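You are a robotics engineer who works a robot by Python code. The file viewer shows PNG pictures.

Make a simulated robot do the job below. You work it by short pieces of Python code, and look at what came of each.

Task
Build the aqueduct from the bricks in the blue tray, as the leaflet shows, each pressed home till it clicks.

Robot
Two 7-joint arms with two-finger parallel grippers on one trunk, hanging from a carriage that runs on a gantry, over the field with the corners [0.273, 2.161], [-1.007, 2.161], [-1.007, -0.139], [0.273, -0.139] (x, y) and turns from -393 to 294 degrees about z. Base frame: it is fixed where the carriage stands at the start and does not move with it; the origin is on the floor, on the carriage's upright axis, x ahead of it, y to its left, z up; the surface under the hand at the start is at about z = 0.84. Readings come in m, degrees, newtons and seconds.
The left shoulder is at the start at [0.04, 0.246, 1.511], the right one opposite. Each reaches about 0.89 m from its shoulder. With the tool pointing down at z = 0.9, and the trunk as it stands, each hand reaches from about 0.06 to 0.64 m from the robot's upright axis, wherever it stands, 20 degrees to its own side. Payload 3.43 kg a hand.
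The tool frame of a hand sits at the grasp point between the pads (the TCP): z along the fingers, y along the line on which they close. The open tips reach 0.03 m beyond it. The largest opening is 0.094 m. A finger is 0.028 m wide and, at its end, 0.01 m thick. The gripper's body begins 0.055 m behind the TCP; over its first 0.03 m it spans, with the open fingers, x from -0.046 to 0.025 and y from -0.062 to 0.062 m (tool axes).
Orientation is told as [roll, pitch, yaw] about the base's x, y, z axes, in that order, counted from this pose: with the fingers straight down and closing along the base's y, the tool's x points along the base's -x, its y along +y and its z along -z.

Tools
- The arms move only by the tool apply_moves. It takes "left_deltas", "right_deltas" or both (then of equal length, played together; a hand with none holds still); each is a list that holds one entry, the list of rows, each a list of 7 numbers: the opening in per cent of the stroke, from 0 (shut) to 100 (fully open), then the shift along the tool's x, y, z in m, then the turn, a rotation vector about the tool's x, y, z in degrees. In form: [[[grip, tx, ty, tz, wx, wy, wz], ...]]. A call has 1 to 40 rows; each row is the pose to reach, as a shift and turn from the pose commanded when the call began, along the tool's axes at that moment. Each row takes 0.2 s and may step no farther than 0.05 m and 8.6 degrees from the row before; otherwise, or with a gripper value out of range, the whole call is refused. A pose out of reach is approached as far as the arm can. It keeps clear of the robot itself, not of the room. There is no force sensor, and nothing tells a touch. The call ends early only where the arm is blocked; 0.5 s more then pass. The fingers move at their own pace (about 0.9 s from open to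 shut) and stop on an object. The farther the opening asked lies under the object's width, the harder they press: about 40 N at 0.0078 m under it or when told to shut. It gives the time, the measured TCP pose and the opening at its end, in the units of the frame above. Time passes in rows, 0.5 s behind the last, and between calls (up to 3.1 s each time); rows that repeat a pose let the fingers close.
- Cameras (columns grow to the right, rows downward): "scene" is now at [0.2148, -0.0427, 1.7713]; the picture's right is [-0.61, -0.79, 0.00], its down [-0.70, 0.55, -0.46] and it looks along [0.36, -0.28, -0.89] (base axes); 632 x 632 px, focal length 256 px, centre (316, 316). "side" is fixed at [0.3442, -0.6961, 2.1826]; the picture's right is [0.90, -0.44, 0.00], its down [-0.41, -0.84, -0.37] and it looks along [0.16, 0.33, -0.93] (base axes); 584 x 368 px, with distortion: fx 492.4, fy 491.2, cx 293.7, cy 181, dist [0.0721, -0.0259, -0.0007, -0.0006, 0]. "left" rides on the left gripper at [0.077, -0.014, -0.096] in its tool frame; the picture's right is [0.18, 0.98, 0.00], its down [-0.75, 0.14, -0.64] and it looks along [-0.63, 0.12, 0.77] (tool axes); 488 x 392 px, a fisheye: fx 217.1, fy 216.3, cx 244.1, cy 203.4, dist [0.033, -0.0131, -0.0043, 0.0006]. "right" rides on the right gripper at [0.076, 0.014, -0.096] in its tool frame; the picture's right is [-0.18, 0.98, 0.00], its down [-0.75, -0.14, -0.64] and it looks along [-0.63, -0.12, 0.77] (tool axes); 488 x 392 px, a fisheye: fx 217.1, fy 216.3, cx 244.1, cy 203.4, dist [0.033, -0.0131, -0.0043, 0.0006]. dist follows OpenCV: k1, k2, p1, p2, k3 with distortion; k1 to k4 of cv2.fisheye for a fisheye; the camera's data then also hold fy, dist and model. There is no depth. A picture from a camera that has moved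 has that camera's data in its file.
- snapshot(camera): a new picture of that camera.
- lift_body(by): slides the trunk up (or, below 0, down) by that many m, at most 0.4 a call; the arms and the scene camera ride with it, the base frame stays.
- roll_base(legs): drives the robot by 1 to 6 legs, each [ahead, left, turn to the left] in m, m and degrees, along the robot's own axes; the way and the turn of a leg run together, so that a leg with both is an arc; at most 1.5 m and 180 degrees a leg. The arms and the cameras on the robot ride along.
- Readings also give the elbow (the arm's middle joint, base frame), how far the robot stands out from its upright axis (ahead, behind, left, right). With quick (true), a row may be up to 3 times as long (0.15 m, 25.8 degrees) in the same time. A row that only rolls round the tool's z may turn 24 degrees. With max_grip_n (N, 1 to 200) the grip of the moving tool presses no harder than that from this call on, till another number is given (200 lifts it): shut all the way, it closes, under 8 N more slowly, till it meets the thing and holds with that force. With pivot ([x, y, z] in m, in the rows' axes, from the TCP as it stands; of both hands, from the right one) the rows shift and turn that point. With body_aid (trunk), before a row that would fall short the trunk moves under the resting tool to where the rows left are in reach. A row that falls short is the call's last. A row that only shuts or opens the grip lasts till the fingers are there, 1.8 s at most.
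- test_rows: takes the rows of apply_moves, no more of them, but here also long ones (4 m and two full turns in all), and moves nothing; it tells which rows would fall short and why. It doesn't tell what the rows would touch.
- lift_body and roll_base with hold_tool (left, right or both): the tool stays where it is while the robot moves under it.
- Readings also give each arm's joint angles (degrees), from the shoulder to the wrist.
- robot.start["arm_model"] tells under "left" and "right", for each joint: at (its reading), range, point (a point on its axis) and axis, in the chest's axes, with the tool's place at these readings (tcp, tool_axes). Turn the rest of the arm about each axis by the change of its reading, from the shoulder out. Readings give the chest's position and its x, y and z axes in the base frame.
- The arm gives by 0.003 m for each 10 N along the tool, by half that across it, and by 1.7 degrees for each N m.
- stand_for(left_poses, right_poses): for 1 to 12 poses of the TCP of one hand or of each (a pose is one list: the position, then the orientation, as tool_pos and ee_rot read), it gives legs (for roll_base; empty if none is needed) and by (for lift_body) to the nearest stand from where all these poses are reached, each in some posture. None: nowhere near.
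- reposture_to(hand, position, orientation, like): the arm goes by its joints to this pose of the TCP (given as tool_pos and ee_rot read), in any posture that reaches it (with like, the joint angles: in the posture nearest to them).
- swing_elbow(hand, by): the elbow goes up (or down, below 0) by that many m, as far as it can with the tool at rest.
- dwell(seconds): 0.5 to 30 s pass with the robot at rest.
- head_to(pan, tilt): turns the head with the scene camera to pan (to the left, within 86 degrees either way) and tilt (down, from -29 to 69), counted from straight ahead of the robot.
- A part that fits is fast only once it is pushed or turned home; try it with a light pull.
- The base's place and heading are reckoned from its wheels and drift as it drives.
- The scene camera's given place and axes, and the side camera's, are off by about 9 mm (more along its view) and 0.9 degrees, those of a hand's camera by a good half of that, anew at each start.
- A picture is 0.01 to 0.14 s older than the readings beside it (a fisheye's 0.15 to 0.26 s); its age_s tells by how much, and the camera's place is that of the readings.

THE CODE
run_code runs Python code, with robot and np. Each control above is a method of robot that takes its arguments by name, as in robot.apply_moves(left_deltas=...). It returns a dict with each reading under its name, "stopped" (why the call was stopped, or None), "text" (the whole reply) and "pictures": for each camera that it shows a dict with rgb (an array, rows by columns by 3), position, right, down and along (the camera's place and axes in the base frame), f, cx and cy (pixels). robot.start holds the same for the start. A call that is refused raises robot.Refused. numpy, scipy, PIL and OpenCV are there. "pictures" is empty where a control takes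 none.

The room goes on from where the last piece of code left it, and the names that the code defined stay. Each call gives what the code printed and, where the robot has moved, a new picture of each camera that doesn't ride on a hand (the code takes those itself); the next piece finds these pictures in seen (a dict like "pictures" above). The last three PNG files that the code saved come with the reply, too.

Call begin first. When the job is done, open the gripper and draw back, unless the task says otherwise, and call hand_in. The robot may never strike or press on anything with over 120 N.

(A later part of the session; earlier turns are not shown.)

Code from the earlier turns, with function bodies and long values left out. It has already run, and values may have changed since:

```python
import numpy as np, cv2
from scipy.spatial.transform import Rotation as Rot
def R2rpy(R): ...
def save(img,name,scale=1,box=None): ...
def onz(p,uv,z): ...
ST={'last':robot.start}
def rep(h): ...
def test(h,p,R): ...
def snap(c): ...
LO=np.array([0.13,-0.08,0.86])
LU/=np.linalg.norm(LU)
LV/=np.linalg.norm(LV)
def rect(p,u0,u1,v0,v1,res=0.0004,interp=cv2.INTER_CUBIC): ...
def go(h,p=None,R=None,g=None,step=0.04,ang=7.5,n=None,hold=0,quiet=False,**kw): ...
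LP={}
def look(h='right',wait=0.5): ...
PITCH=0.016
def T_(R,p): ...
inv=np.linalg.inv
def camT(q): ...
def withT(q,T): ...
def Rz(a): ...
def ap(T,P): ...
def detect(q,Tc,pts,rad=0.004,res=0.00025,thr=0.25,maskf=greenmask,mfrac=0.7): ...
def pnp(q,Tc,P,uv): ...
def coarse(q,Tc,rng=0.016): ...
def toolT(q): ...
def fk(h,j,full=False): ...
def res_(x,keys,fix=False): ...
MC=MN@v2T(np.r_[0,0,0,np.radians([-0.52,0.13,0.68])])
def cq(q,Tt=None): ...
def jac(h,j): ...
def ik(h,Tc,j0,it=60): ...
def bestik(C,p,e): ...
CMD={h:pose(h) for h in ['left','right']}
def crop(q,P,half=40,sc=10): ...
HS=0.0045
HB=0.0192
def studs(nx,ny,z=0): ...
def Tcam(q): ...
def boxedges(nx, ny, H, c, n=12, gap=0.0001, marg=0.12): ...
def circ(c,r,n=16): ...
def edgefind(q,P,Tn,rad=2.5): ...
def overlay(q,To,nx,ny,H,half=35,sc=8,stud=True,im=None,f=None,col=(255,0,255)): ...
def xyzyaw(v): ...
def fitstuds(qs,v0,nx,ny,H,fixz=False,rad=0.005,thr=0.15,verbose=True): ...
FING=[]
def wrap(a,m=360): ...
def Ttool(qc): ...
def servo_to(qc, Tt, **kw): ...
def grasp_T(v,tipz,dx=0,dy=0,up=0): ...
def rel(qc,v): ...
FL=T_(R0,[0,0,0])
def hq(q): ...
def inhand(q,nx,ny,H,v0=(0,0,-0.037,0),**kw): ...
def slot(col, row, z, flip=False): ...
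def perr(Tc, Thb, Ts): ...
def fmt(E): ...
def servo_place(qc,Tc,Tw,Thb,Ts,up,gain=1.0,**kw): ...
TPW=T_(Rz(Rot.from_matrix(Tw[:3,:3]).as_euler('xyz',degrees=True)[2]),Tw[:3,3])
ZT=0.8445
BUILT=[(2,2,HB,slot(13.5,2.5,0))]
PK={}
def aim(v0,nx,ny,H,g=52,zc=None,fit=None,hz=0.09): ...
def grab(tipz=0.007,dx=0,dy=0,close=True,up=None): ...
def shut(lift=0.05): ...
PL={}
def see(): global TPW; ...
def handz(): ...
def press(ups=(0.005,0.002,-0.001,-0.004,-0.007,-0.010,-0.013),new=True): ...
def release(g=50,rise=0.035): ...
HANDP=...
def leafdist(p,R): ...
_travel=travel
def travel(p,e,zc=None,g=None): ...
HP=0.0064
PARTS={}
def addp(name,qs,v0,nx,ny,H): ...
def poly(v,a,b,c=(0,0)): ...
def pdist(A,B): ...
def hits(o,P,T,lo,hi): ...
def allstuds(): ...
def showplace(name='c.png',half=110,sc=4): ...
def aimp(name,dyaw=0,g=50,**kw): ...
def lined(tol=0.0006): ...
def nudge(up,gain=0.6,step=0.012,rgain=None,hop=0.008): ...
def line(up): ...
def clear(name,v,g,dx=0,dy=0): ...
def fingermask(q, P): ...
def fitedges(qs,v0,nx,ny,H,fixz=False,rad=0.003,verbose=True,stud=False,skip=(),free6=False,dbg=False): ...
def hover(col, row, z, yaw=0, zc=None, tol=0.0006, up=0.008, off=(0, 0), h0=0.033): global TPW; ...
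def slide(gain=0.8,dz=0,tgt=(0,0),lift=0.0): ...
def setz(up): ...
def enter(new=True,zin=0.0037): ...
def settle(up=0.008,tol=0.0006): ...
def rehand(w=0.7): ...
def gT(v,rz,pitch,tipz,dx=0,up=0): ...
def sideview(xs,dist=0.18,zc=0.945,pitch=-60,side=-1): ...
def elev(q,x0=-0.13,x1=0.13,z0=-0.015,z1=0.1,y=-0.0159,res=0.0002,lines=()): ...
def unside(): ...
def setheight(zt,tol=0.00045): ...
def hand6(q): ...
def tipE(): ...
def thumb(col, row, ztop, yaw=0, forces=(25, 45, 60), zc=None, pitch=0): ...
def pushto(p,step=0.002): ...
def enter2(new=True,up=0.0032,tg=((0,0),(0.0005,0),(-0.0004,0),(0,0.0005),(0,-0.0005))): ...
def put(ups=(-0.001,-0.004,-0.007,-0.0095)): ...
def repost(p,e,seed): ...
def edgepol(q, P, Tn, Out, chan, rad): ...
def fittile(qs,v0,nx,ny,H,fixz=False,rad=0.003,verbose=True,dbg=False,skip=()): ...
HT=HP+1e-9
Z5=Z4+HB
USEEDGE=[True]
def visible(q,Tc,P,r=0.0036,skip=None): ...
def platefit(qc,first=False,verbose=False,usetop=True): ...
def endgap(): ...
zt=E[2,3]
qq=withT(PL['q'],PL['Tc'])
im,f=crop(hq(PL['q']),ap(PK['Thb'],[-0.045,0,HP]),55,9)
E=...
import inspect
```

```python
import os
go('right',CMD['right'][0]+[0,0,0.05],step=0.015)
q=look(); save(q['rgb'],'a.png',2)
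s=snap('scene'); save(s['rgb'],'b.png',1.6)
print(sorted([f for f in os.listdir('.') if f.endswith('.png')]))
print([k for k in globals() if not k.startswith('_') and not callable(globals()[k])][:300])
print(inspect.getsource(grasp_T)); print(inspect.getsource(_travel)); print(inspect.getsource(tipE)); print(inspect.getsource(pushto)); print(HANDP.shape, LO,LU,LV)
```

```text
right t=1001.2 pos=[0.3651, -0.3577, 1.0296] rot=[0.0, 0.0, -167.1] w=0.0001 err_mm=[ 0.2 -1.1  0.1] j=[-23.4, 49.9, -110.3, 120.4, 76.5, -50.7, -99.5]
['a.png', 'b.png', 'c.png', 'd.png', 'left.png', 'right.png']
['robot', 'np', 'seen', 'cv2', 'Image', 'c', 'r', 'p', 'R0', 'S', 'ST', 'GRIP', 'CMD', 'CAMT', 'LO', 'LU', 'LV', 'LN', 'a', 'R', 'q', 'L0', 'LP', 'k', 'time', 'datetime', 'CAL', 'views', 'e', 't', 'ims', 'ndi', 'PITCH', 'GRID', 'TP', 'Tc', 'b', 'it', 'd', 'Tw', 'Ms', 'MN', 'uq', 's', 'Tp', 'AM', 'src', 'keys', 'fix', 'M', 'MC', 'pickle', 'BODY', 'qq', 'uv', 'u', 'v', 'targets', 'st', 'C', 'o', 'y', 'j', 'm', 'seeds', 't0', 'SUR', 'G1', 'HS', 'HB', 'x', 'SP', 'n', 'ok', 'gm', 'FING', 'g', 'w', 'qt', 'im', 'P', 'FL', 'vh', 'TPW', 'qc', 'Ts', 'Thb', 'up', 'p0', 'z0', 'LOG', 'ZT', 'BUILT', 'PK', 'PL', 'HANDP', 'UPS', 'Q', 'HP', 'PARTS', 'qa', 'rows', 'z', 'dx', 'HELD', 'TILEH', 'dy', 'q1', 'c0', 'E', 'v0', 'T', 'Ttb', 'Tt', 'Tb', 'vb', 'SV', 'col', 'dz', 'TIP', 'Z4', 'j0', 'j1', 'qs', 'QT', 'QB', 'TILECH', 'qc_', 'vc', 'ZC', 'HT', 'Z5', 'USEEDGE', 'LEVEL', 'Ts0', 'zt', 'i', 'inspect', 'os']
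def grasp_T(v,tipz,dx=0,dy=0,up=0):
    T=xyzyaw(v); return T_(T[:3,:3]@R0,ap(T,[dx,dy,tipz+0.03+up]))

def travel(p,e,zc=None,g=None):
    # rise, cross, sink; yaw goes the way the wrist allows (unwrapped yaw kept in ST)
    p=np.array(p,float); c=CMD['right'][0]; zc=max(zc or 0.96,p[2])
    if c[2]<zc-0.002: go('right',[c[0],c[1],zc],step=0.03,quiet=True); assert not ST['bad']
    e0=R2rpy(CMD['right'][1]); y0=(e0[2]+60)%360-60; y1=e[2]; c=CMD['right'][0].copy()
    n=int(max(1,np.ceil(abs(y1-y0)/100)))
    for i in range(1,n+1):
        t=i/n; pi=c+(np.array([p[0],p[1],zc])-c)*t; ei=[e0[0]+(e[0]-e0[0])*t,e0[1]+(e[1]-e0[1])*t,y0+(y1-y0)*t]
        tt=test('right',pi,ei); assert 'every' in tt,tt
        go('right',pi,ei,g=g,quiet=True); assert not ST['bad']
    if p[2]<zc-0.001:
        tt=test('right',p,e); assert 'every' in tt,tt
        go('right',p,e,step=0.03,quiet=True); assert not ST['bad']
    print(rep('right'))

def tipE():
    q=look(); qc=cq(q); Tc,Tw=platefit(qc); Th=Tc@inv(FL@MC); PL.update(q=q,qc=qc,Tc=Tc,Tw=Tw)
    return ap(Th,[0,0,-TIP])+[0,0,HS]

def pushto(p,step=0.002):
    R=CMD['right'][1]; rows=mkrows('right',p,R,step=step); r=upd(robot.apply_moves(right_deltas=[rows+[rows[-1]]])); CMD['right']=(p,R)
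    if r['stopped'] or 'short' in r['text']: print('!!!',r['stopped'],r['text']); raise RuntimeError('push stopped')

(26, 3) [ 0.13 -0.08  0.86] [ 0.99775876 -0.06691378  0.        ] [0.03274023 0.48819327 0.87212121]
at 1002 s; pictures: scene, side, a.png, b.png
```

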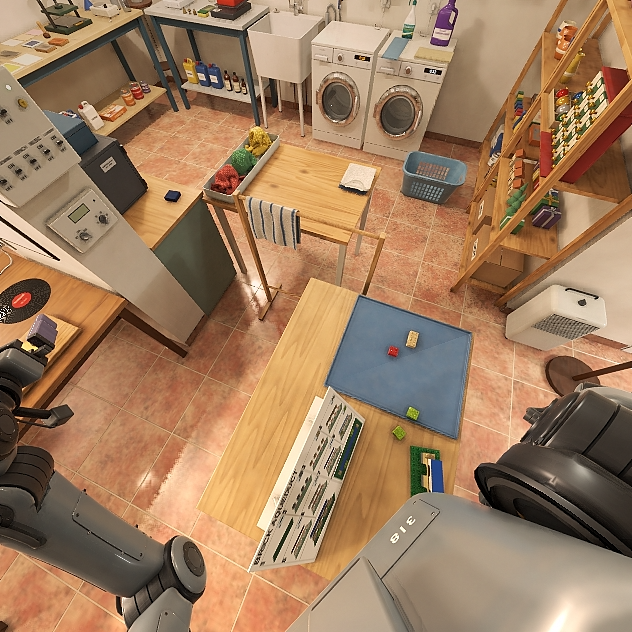

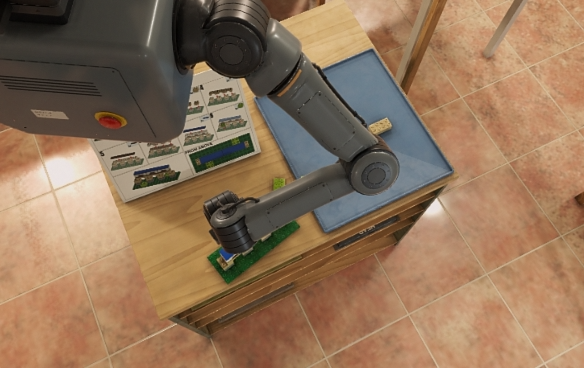

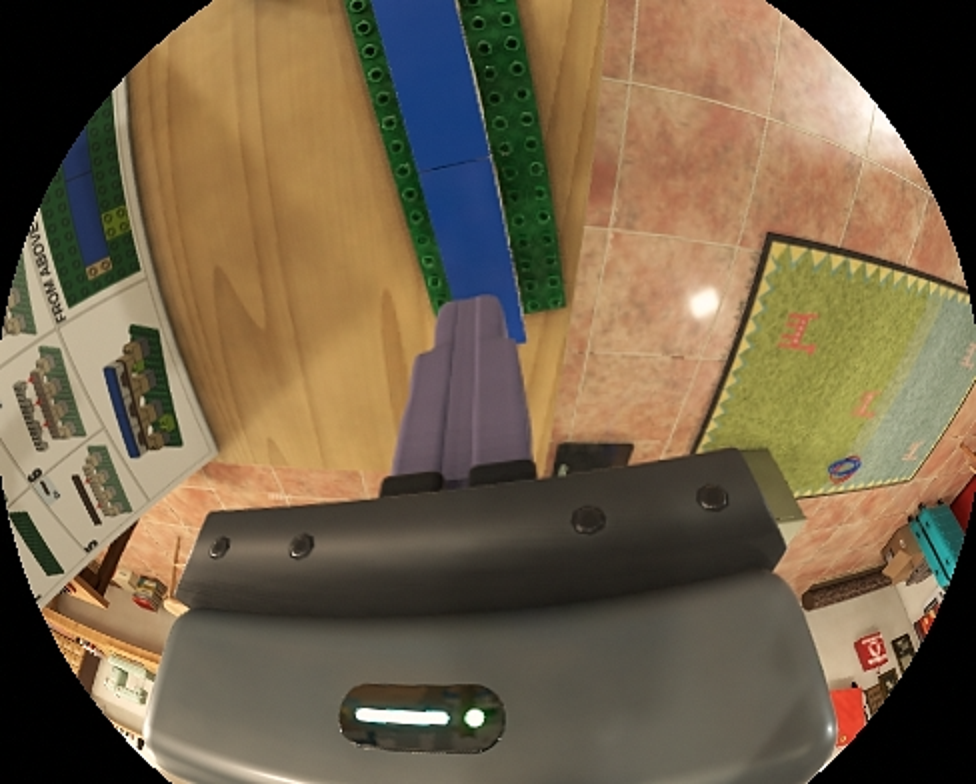

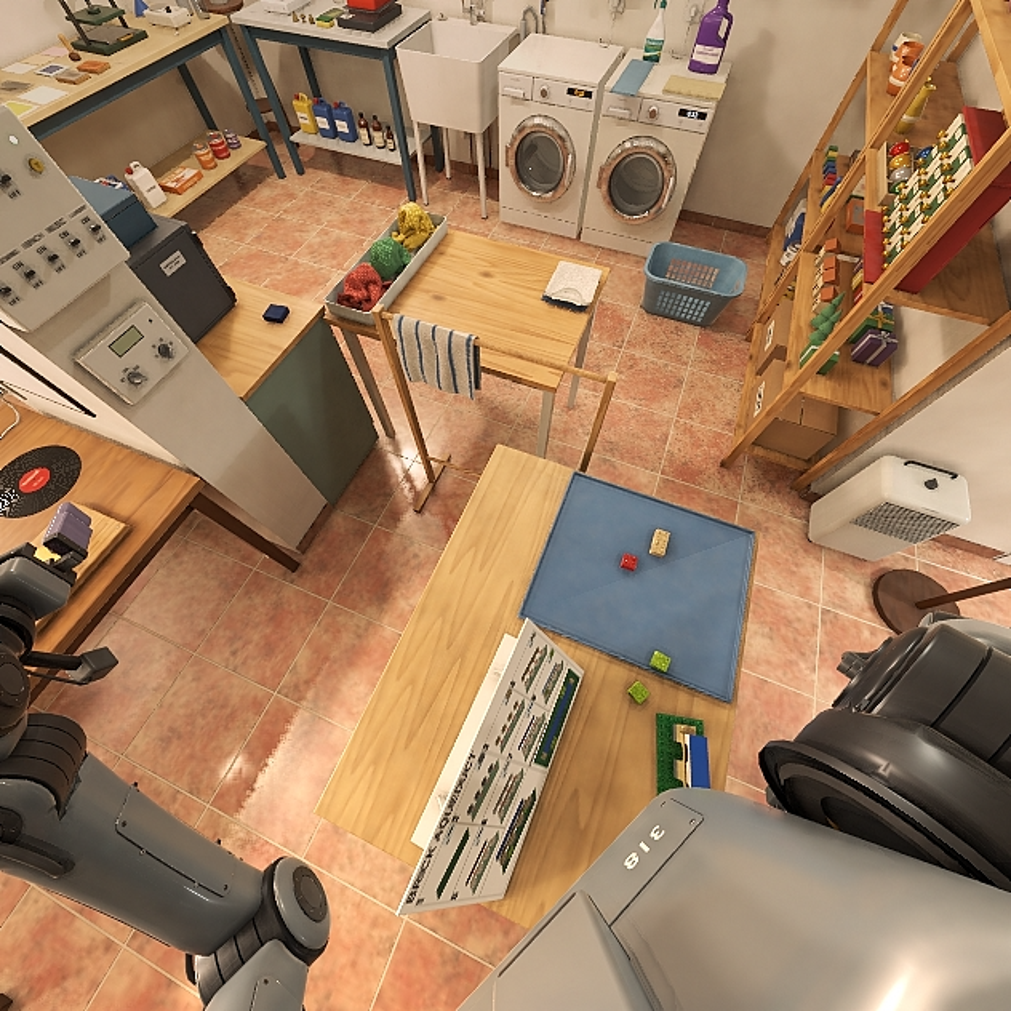

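```python
for k,q in LP.items(): print(k,np.round(q['position'],3))
save(np.vstack([np.hstack([LP['a']['rgb'],LP['b']['rgb']]),np.hstack([LP['c']['rgb'],LP['d']['rgb']])]),'a.png',1.5)
```

```text
a [ 0.233 -0.167  1.131]
b [ 0.423 -0.18   1.131]
c [ 0.417 -0.237  1.026]
d [ 0.232 -0.226  1.027]
at 1002 s; pictures: a.png
```

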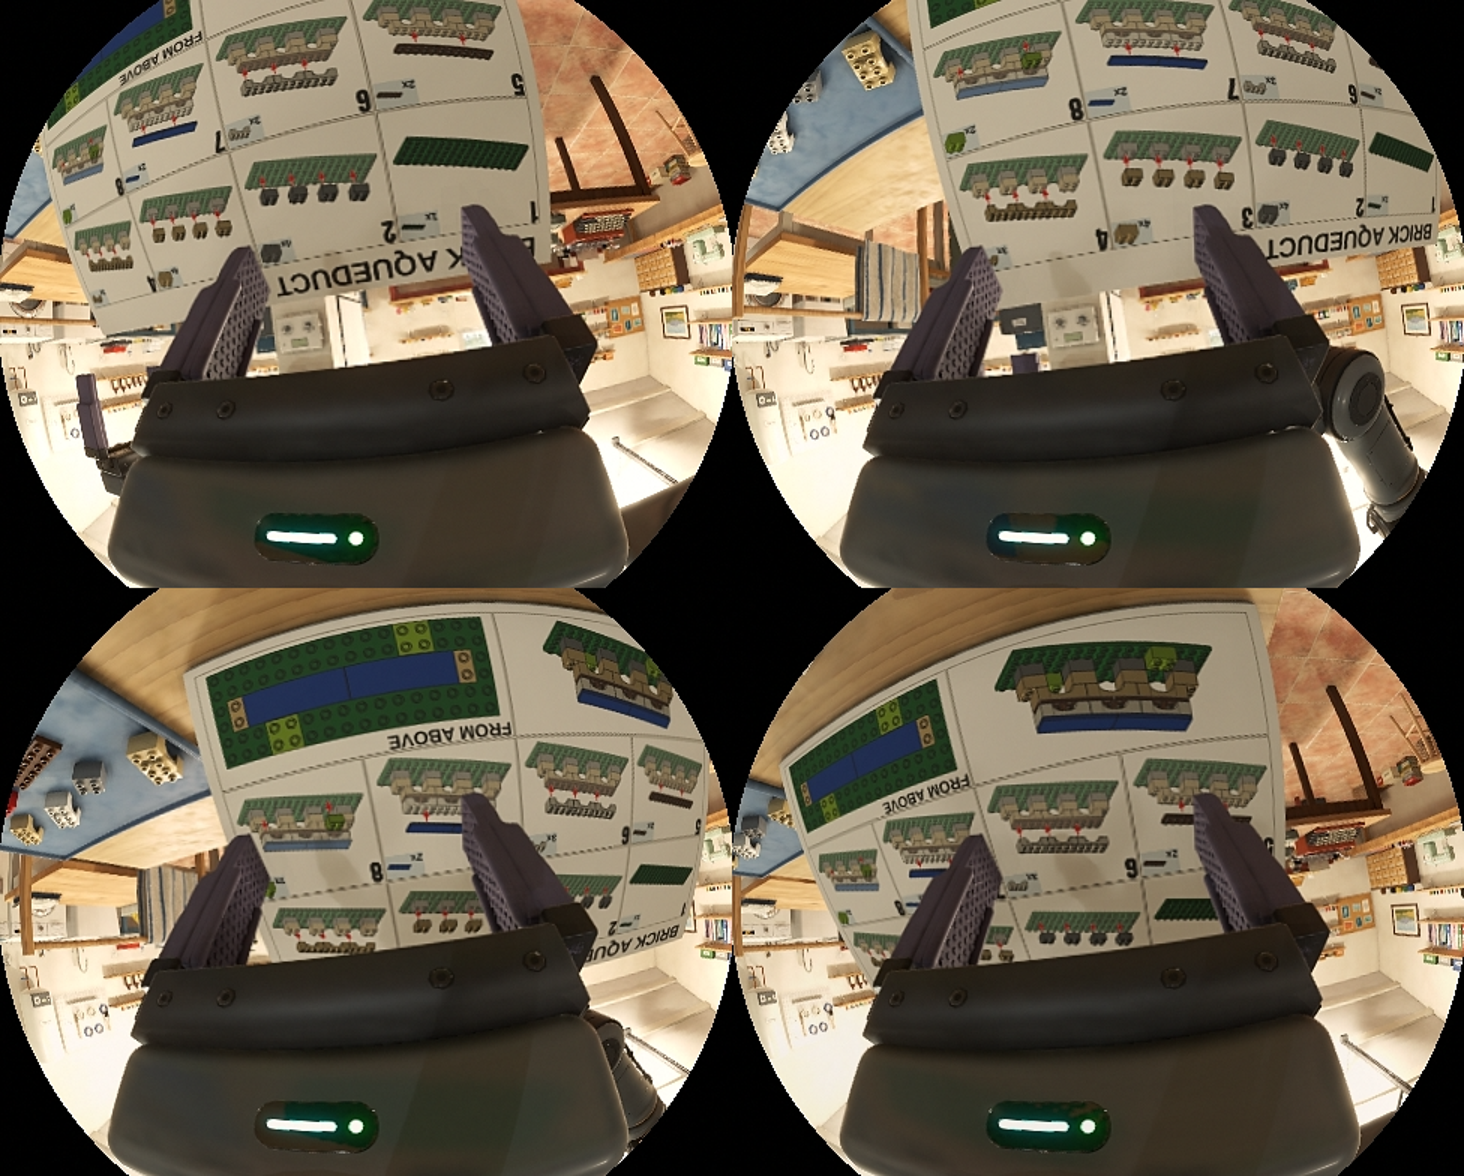

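```python
a=rect(LP['c'],0.19,0.43,-0.02,0.17,0.00025); b=rect(LP['d'],-0.01,0.23,-0.02,0.17,0.00025)
save(np.hstack([b,a]),'a.png')
```

```text
at 1002 s; pictures: a.png
```

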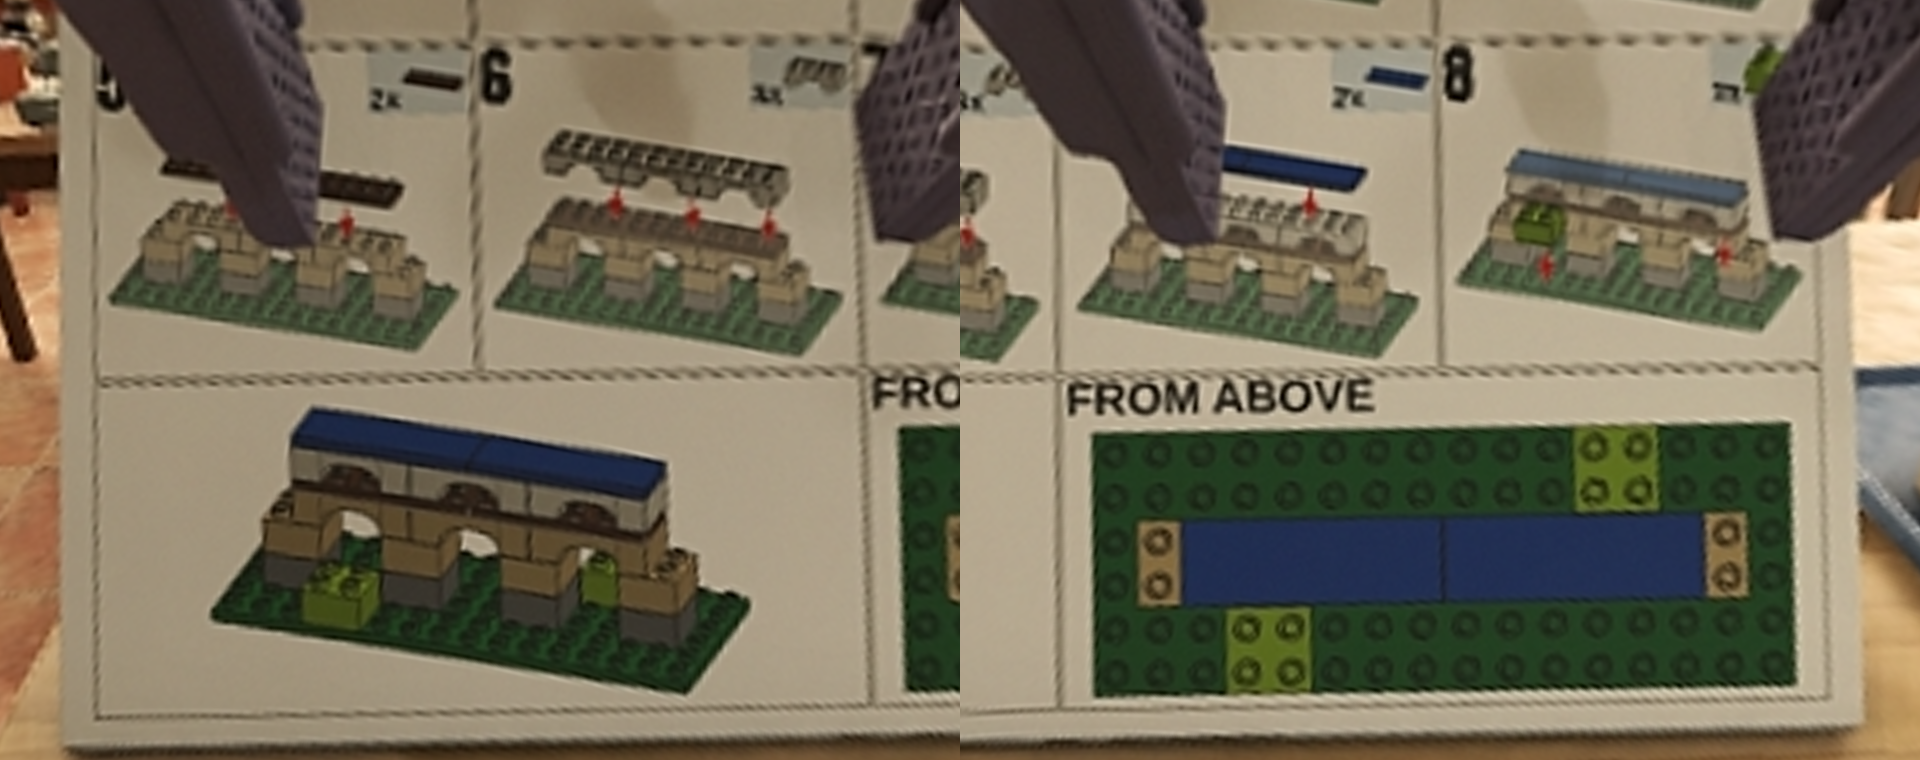

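```python
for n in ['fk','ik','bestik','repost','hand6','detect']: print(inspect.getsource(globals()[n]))
print(np.round(HANDP,3).tolist()); print(FING if np.size(FING)<200 else type(FING))
print([a['range'] for a in robot.start['arm_model']['right']['joints']] if 'joints' in robot.start['arm_model']['right'] else robot.start['arm_model']['right'])
```

```text
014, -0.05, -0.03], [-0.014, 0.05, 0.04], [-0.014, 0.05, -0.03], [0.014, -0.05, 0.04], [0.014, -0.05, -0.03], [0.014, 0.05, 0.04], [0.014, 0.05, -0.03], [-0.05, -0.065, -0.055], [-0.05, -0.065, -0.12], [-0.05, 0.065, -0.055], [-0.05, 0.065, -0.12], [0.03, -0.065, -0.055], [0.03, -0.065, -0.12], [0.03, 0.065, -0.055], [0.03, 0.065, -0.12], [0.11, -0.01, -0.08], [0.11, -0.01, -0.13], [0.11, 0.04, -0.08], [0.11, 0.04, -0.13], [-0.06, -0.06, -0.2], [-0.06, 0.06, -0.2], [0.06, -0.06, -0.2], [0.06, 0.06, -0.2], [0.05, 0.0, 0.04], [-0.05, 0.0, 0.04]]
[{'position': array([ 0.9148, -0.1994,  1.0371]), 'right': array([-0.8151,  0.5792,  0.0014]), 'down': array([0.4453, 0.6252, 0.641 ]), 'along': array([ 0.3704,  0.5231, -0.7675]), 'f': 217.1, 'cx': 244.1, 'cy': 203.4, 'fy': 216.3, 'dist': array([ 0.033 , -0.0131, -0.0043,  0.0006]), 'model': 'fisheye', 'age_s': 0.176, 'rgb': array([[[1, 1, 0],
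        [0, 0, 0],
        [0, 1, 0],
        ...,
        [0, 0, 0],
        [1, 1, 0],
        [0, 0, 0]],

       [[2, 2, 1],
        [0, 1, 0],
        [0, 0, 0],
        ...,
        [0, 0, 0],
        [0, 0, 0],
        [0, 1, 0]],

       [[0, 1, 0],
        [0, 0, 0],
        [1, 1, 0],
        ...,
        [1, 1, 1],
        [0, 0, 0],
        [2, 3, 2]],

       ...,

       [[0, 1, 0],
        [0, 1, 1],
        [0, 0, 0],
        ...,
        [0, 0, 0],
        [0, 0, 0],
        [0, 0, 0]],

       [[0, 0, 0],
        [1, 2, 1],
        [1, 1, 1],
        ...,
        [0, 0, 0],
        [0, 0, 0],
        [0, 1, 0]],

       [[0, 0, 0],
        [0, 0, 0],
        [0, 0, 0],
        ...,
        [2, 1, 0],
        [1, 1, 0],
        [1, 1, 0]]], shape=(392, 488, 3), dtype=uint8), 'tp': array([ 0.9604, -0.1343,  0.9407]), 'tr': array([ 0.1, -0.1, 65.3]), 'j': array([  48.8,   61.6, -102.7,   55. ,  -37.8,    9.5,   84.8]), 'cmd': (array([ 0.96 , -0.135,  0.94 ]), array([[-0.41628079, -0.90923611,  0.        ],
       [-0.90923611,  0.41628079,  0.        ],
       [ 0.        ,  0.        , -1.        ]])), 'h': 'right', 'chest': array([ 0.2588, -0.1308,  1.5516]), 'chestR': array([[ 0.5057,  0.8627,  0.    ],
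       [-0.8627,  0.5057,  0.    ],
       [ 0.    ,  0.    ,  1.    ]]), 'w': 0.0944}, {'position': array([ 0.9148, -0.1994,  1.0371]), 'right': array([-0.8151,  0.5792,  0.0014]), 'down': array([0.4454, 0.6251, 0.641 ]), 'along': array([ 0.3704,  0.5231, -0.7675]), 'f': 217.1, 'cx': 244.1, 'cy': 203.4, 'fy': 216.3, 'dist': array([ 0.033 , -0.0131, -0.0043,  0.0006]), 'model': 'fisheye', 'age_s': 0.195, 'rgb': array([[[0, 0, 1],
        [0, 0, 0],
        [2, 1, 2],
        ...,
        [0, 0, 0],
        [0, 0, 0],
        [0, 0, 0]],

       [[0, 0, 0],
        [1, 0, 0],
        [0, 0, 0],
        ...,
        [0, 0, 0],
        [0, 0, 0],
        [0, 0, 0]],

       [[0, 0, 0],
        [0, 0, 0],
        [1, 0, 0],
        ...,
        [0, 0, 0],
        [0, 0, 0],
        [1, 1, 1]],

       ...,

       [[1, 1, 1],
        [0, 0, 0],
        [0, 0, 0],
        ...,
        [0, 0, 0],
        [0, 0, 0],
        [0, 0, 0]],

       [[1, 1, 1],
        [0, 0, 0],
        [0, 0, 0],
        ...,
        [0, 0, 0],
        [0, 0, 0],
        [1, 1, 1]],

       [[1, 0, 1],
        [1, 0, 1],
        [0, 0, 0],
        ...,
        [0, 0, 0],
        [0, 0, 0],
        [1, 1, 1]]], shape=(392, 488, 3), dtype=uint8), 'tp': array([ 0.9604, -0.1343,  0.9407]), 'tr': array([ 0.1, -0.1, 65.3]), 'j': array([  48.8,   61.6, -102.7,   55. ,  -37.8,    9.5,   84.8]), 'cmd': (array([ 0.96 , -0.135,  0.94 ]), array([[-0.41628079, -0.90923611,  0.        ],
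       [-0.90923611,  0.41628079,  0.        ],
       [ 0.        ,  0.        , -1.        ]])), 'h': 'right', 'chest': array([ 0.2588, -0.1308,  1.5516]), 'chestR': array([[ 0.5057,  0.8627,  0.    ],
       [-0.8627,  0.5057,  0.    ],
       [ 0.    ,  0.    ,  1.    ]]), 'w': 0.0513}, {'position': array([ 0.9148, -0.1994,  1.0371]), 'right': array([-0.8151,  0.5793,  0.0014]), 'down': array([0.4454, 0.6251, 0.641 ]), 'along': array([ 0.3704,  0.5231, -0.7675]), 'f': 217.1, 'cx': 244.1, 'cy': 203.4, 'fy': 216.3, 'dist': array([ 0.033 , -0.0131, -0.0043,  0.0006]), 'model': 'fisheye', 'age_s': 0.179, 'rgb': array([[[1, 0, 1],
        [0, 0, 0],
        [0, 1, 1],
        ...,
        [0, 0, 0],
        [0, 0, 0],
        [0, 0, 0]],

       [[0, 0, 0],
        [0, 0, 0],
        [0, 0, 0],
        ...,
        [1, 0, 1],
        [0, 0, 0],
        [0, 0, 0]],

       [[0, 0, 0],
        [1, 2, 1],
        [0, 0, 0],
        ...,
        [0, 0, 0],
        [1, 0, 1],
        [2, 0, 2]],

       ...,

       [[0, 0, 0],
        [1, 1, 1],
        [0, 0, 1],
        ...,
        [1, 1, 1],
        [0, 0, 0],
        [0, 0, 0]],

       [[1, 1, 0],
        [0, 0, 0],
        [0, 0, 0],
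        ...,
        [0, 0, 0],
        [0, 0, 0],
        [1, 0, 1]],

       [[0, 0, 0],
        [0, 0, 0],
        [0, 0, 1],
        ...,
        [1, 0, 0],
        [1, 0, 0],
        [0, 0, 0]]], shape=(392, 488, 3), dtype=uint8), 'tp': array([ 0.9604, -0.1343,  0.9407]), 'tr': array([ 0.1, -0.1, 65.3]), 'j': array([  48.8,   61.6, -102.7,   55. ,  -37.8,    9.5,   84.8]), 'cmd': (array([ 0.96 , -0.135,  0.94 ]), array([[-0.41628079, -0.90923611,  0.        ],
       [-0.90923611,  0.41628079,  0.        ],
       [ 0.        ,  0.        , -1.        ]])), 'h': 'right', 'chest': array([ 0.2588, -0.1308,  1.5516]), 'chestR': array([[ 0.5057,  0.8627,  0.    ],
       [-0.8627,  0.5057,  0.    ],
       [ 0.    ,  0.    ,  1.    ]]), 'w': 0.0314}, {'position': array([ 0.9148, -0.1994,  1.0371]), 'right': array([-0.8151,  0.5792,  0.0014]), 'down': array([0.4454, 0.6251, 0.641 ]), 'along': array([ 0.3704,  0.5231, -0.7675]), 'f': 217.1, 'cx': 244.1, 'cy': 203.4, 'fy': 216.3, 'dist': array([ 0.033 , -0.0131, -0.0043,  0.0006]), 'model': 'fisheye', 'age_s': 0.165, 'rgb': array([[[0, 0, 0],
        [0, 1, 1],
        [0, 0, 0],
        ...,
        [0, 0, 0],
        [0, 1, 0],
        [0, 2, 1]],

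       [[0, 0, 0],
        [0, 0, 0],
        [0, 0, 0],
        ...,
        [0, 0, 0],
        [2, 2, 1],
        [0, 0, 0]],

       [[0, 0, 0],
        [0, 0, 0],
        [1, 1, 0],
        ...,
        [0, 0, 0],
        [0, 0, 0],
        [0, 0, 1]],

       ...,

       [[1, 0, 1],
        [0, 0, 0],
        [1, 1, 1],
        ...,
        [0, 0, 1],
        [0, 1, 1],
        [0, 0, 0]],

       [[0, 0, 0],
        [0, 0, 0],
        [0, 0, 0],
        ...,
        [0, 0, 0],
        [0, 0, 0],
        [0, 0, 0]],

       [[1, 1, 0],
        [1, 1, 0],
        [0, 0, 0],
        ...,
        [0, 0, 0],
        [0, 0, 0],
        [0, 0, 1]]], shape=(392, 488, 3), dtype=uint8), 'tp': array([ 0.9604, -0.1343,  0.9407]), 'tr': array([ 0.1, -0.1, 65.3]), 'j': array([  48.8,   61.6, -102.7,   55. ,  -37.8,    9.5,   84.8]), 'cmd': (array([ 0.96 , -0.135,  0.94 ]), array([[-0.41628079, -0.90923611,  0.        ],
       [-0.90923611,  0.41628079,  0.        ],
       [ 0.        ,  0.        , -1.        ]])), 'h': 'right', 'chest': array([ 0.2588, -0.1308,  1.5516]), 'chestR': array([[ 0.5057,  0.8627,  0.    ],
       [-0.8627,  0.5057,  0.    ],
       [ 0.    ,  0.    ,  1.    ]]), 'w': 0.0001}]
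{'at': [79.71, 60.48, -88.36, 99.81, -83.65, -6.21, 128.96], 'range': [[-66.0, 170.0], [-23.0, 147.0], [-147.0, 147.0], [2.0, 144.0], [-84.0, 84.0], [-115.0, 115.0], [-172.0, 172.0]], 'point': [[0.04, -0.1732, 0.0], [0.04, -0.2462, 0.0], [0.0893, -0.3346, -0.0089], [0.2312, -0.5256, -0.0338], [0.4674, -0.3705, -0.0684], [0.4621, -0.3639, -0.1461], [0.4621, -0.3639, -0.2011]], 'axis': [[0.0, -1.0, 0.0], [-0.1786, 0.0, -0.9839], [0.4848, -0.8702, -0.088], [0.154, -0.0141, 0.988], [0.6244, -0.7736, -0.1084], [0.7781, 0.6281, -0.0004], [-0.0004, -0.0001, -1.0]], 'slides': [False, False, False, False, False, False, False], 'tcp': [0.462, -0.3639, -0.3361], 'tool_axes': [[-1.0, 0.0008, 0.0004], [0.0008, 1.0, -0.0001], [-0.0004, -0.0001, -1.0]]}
at 1002 s; pictures: none, as the robot has not moved
```

```python
r=ST['last']; C=T_(Rz(59.8),r['chest position']); j0=np.array(r['right_joint angles']); print(r['chest position'])
PT=-15
vA=np.r_[ap(TPW,[(3.5-7.5)*PITCH,-2*PITCH,-HS]),13+90]; vB=np.r_[ap(TPW,[(11.5-7.5)*PITCH,2*PITCH,-HS]),13+270]
cases={'pickL2':np.r_[0.5465,-0.2243,0.841,150.4],'pickL2b':np.r_[0.5465,-0.2243,0.841,240.4],'pickL1':np.r_[0.627,-0.252,ZT,170.4],'A':vA,'B':vB}
rng=np.random.default_rng(0)
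for k,v in cases.items():
    T=gT(v,0,PT,0.010); print(k,np.round(T[:3,3],3),'leaf',round(leafdist(T[:3,3],T[:3,:3]),3))
    for s0 in [j0,[25,98,-100,100,-15,-5,130],[0,80,-100,100,10,-20,-100],[40,90,-70,100,-40,-20,-100]]:
        j,er,m=ik('right',inv(C)@T,s0); print('   ',np.round(j),round(er,4),round(m))
```

```text
[0.2575, -0.13, 1.5528]
pickL2 [ 0.553 -0.228  0.88 ] leaf 0.056
    [ -7.  63. -77.  99.  -7. -20.  -2.] 0.0 45
    [ -3.  64. -82.  99.  -6. -20.  -1.] 0.0 45
    [ -7.  63. -76.  99.  -7. -20.  -2.] 0.0 45
    [ -5.  64. -79.  99.  -7. -20.  -2.] 0.0 45
pickL2b [ 0.55  -0.218  0.88 ] leaf 0.06
    [  4.  55. -76.  98. -41. -39. -72.] 0.0 43
    [-37. -16.  17.  99.  27. -71. 132.] 0.0 7
    [  5.  55. -77.  98. -41. -39. -71.] 0.0 43
    [  6.  55. -78.  98. -41. -38. -71.] 0.0 43
pickL1 [ 0.635 -0.253  0.883] leaf 0.109
    [ -1.  69. -76.  93. -18. -10. -19.] 0.0 51
    [  3.  69. -81.  93. -17. -10. -17.] 0.0 51
    [ -2.  69. -75.  93. -18. -10. -19.] 0.0 51
    [ -0.  69. -77.  93. -18. -10. -18.] 0.0 51
A [ 0.359 -0.399  0.886] leaf 0.238
    [-31.  43. -95.  83.  49. -20.  20.] 0.0 35
    [-31.  43. -95.  83.  49. -20.  21.] 0.0 35
    [-31.  43. -95.  83.  49. -20.  20.] 0.0 35
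    [-31.  43. -95.  83.  49. -20.  21.] 0.0 35
B [ 0.466 -0.293  0.886] leaf 0.086
    [   3.   50.  -95.  102.  -21.  -60. -113.] 0.0 42
    [-57.   2.  -9. 102.  28. -54. 123.] 0.0 9
    [   3.   50.  -95.  102.  -21.  -60. -113.] 0.0 42
    [   3.   50.  -95.  102.  -21.  -60. -112.] 0.0 42
at 1002 s; pictures: none, as the robot has not moved
```

```python
USEEDGE[0]=False
aimp('lime2',90,g=50,zc=1.03,hz=0.10)
```

```text
leaflet clearance 0.121 0.078
right t=1004.3 pos=[0.5474, -0.2263, 0.941] rot=[0.0, -0.3, 150.6] w=0.0469 err_mm=[ 0.9 -2.   0. ] j=[-5.3, 67.1, -78.6, 115.5, -7.9, -47.9, 0.5]
fit [  0.5469  -0.222    0.841  151.6696] n [4] rms 0.07
fit [  0.5471  -0.2222   0.8418 151.6751] n [4] rms 0.06
clear {}
at 1005 s; pictures: scene, side, a.png
```

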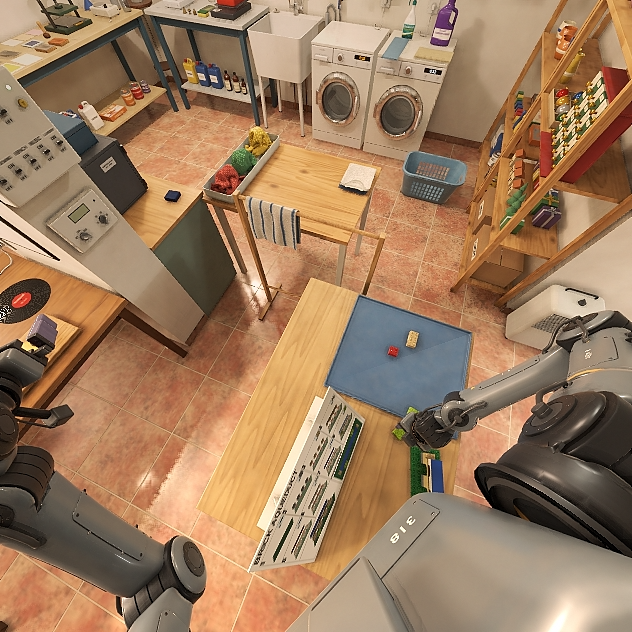

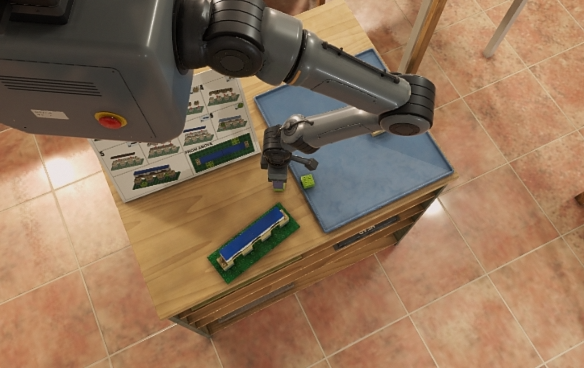

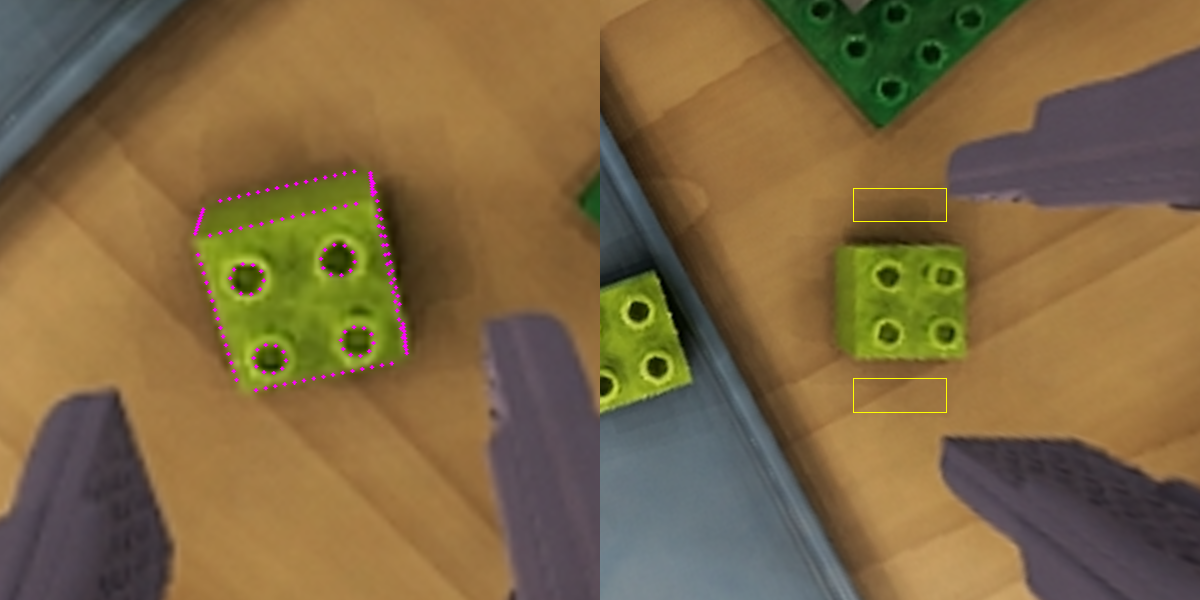

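```python
def grabT(pitch=-15,tipz=0.0105,dx=-0.0003):
    q,v,nx,ny,H,fit=[PK[k] for k in('q','v','nx','ny','H','fit')]; zt=v[2]
    T=gT(v,0,pitch,tipz,dx,up=0.045); t=test('right',T[:3,3],T[:3,:3]); assert 'every' in t,t
    servo_to(q,T,quiet=True); assert not ST['bad']
    q=cq(look()); v=fit([q],v,nx,ny,H,fixz=True)
    servo_to(q,gT(v,0,pitch,tipz,dx,up=0.022),step=0.012,quiet=True); assert not ST['bad']
    q=cq(look()); va=fit([q],v,nx,ny,H); vb=fit([q],np.r_[va[:2],zt,va[3]],nx,ny,H,fixz=True); v=(va+vb)/2; print('hover',rel(q,v))
    servo_to(q,gT(v,0,pitch,tipz,dx),step=0.008,quiet=True); assert not ST['bad']
    for i in range(3):
        q=cq(look()); va=fit([q],v,nx,ny,H); vb=fit([q],np.r_[va[:2],zt,va[3]],nx,ny,H,fixz=True); v=0.5*va+0.5*vb
        Te=Ttool(q); Tt=gT(v,0,pitch,tipz,dx); tip=ap(inv(xyzyaw(v))@Te,[0,0,0.03]); r=rel(q,v); print('tip',np.round(tip*1000,2),r[1])
        if i==2 or (np.abs(tip-[dx,0,tipz]).max()<0.0009 and abs(r[1][2])<1): break
        Tt[:3,3]=Te[:3,3]+0.7*(Tt[:3,3]-Te[:3,3]); servo_to(q,Tt,quiet=True)
    PK.update(pre=FL@inv(Ttool(q))@xyzyaw(v),q=q,v=v); PK['im']=overlay(q,xyzyaw(v),nx,ny,H,60,5)
    save(np.hstack([PK['im'],cv2.resize(q['rgb'],(747,600))]),'b.png')
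grabT()
print(fmt(PK['pre']))
```

```text
fit [  0.5488  -0.2229   0.841  151.7584] n [4] rms 0.06
fit [  0.5494  -0.2239   0.8408 152.3317] n [4] rms 0.06
fit [  0.5496  -0.224    0.841  152.3434] n [4] rms 0.06
hover (array([-8. ,  0.5, 61.8]), array([  0.31, -14.96,  -0.81]))
fit [  0.5493  -0.2232   0.842  151.964 ] n [4] rms 0.31
fit [  0.5484  -0.2226   0.841  152.0934] n [4] rms 0.34
tip [-0.02 -1.04 10.27] [ -0.19 -15.09   0.43]
fit [  0.5486  -0.223    0.8409 151.3538] n [4] rms 0.21
fit [  0.5487  -0.223    0.841  151.3409] n [4] rms 0.21
tip [-1.14 -0.12 10.32] [  0.16 -14.75   0.48]
xyz_mm=[ -1.53   0.09 -40.27] rpy=[-0.29 14.75 -0.54]
at 1010 s; pictures: scene, side, b.png
```

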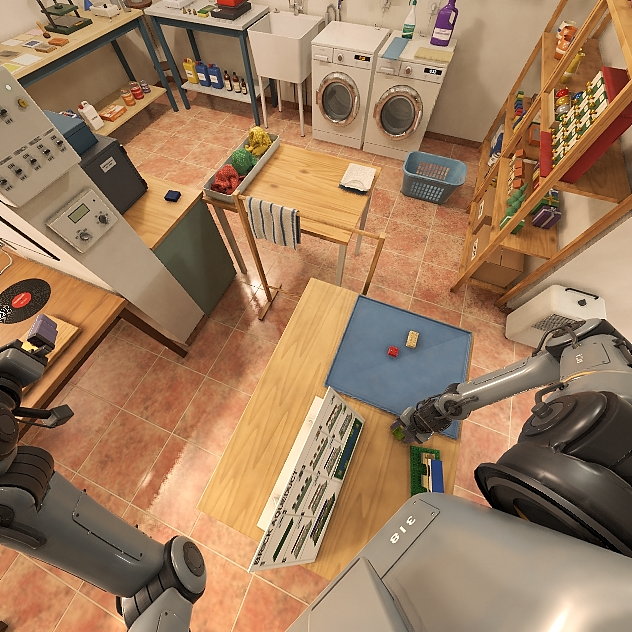

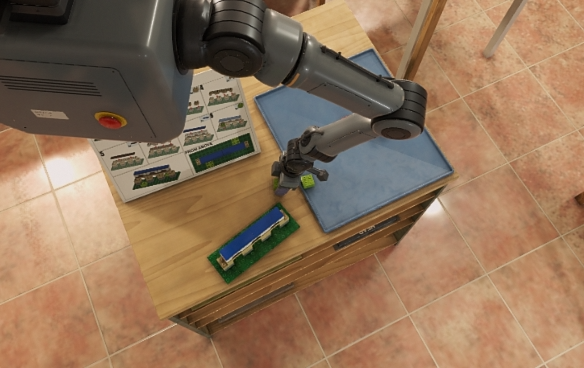

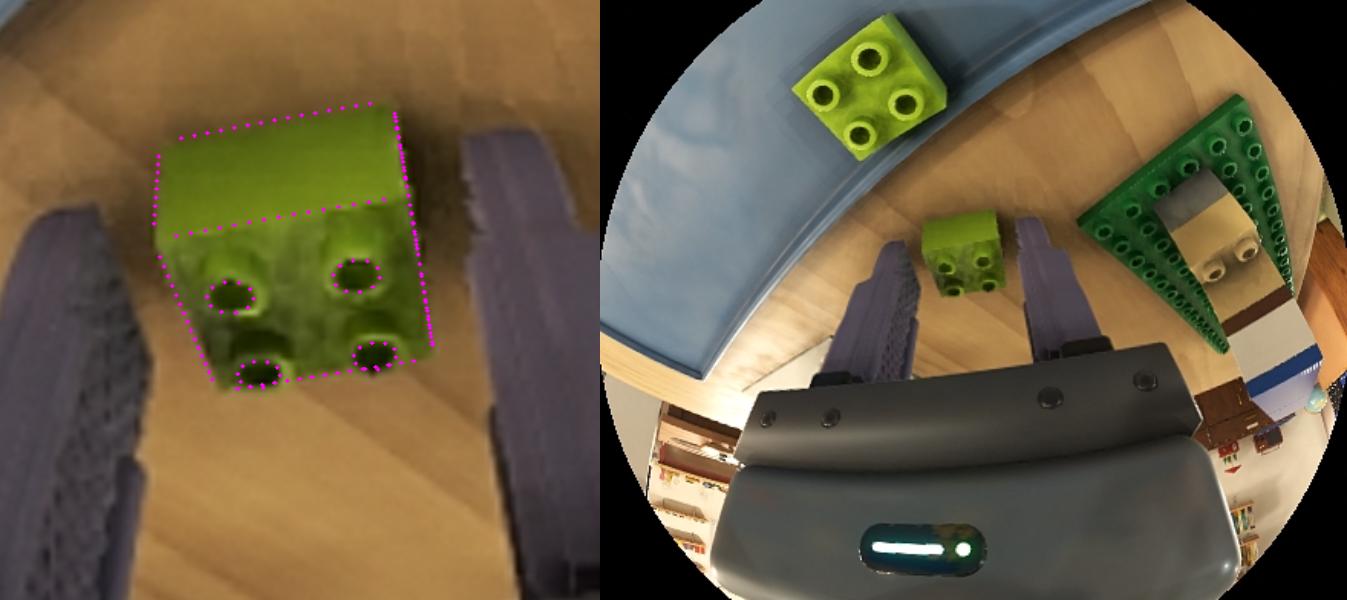

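```python
def Ry(a): return Rot.from_euler('y',a,degrees=True).as_matrix()
def gq(q): return withT(q,PK['G']@FL@MC)
def shutT(lift=0.05):
    nx,ny,H,fit,Th=[PK[k] for k in('nx','ny','H','fit','pre')]
    pit=Rot.from_matrix(Th[:3,:3]).as_euler('xyz',degrees=True)[1]; G=T_(Ry(-pit),[0,0,0]); PK['G']=G
    go('right',g=0,hold=3,quiet=True); w=ST['last']['right_width']; print('width',w); assert 0.028<w<0.033
    PK['q0']=look()
    go('right',CMD['right'][0]+[0,0,lift],step=0.015,quiet=True)
    q=look(); t=(G@Th)[:3,3]; v0=[t[0],-0.0002,t[2],0]; print('v0',np.round(v0,4))
    fit([gq(PK['q0'])],v0,nx,ny,H,fixz=True)
    va=fit([gq(q)],v0,nx,ny,H); vb=fit([gq(q)],v0,nx,ny,H,fixz=True)
    v=[(v0[0]+vb[0])/2,(v0[1]+vb[1])/2,v0[2],0]
    PK['Thb']=inv(G)@xyzyaw(v); PK['hq']=q; PK['vg']=np.array(v)
    save(np.hstack([overlay(hq(PK['q0']),PK['Thb'],nx,ny,H,45,8),overlay(hq(q),PK['Thb'],nx,ny,H,45,8)]),'b.png')
shutT()
```

```text
width 0.0304
v0 [ 0.0088 -0.0002 -0.0393  0.    ]
fit [ 0.0088  0.     -0.0393 -0.6425] n [4] rms 0.52
fit [ 0.0101 -0.0002 -0.0405 -0.1589] n [4] rms 0.3
fit [ 0.0088  0.     -0.0393 -0.2589] n [4] rms 0.37
at 1014 s; pictures: scene, side, b.png
```

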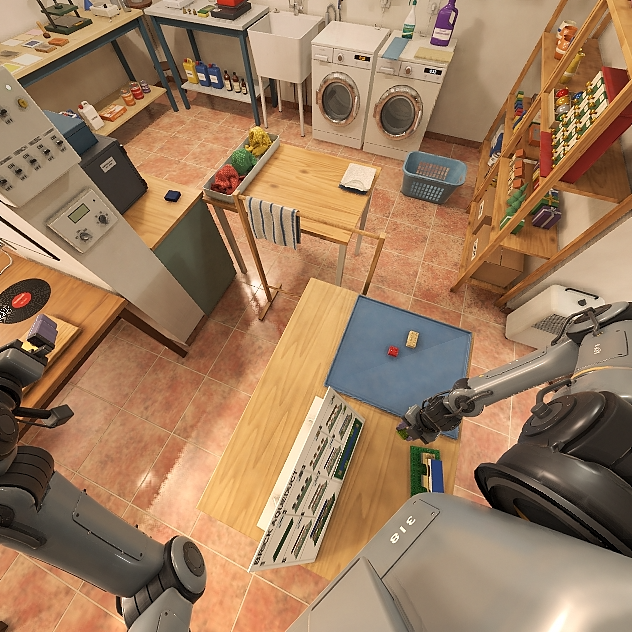

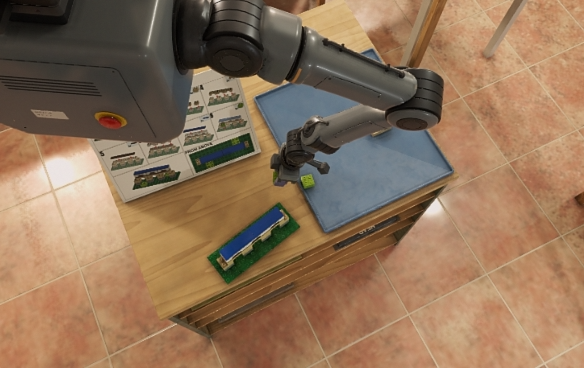

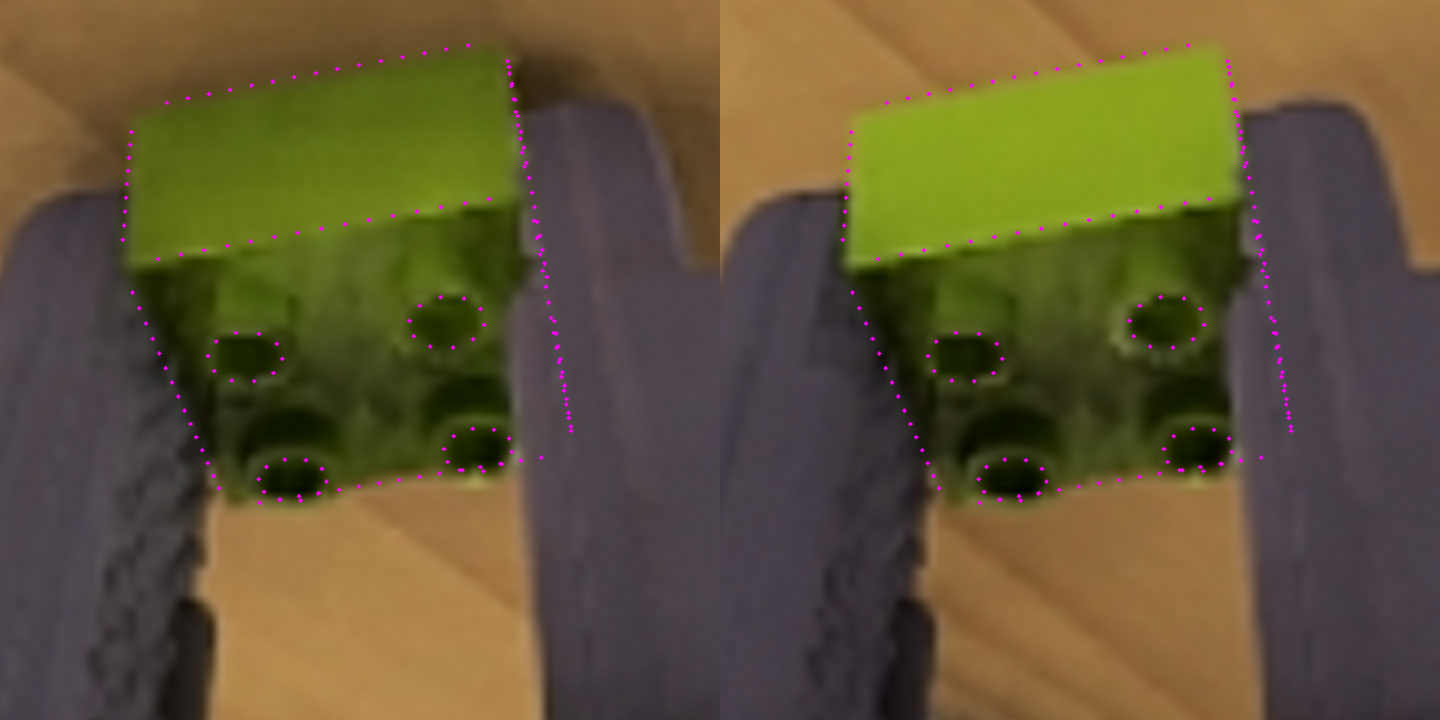

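```python
fitedges([gq(PK['hq'])],PK['vg'],2,2,HB,fixz=True,stud=True,dbg=True,rad=0.001)
fitedges([gq(PK['hq'])],PK['vg'],2,2,HB,fixz=False,stud=True,dbg=True,rad=0.001)
def handz():
    v0=PK['vg']; return PK['fit']([gq(PL['q'])],v0,PK['nx'],PK['ny'],PK['H'],verbose=False,rad=0.003,fixz=True)
def hoverT(col,row,yaw,zc=1.02,h0=0.033,out=0.012):
    global TPW
    Ts=T_(Rz(yaw),[(col-7.5)*PITCH,(row-2.5)*PITCH,-HS]); PL['Ts0']=Ts
    Tt=TPW@Ts@T_(np.eye(3),[-out-0.015,0,h0+0.02])@inv(PK['Thb'])@FL; e=R2rpy(Tt[:3,:3]); e[2]=13+yaw+wrap(e[2]-13-yaw)
    travel(Tt[:3,3],e,zc)
    PL['Ts']=Ts; E=see(); print(fmt(E),len(PL['qc']['det']))
    PL['Ts']=Ts@T_(np.eye(3),[-out,0,0]); nudge(h0,0.9); PL['Ts']=Ts; E=see(); print(fmt(E),len(PL['qc']['det']))
    Tc,Tw=platefit(PL['qc'],verbose=True); assert np.linalg.norm(Tw[:2,3]-TPW[:2,3])<0.006
    showplace(half=130,sc=4)
hoverT(3.5,0.5,90)
```

```text
efit [ 0.0094 -0.0002 -0.0393 -0.1445] n 37 med 0.08
{'b-x': (15, 0.03), 't+x': (3, -0.71), 't-x': (15, 0.04), 'v-+': (2, 0.05), 'v--': (2, -0.05)}
efit [ 0.0101 -0.0004 -0.0403 -0.1321] n 36 med 0.09
{'b-x': (15, -0.03), 't+x': (3, -0.44), 't-x': (15, 0.09), 'v-+': (1, -0.11), 'v--': (2, 0.06)}
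leaflet clearance 0.118 0.273
right t=1017.5 pos=[0.3655, -0.4277, 0.939] rot=[0.1, -14.6, 103.2] w=0.0304 err_mm=[ 0.  -1.4 -0.2] j=[-37.4, 48.9, -93.5, 92.3, 54.3, -18.7, 14.7]
xyz_mm=[-26.71   0.22  52.28] rpy=[-0.03  0.02 -0.22] 20
xyz_mm=[-14.1   -0.48  34.15] rpy=[ 0.01 -0.08 -0.2 ] 18
plate n 18 edges 0 rms 0.1 [ 0.4121 -0.3463  0.851 ] [-0.16  0.07 13.43]
at 1020 s; pictures: scene, side, c.png
```

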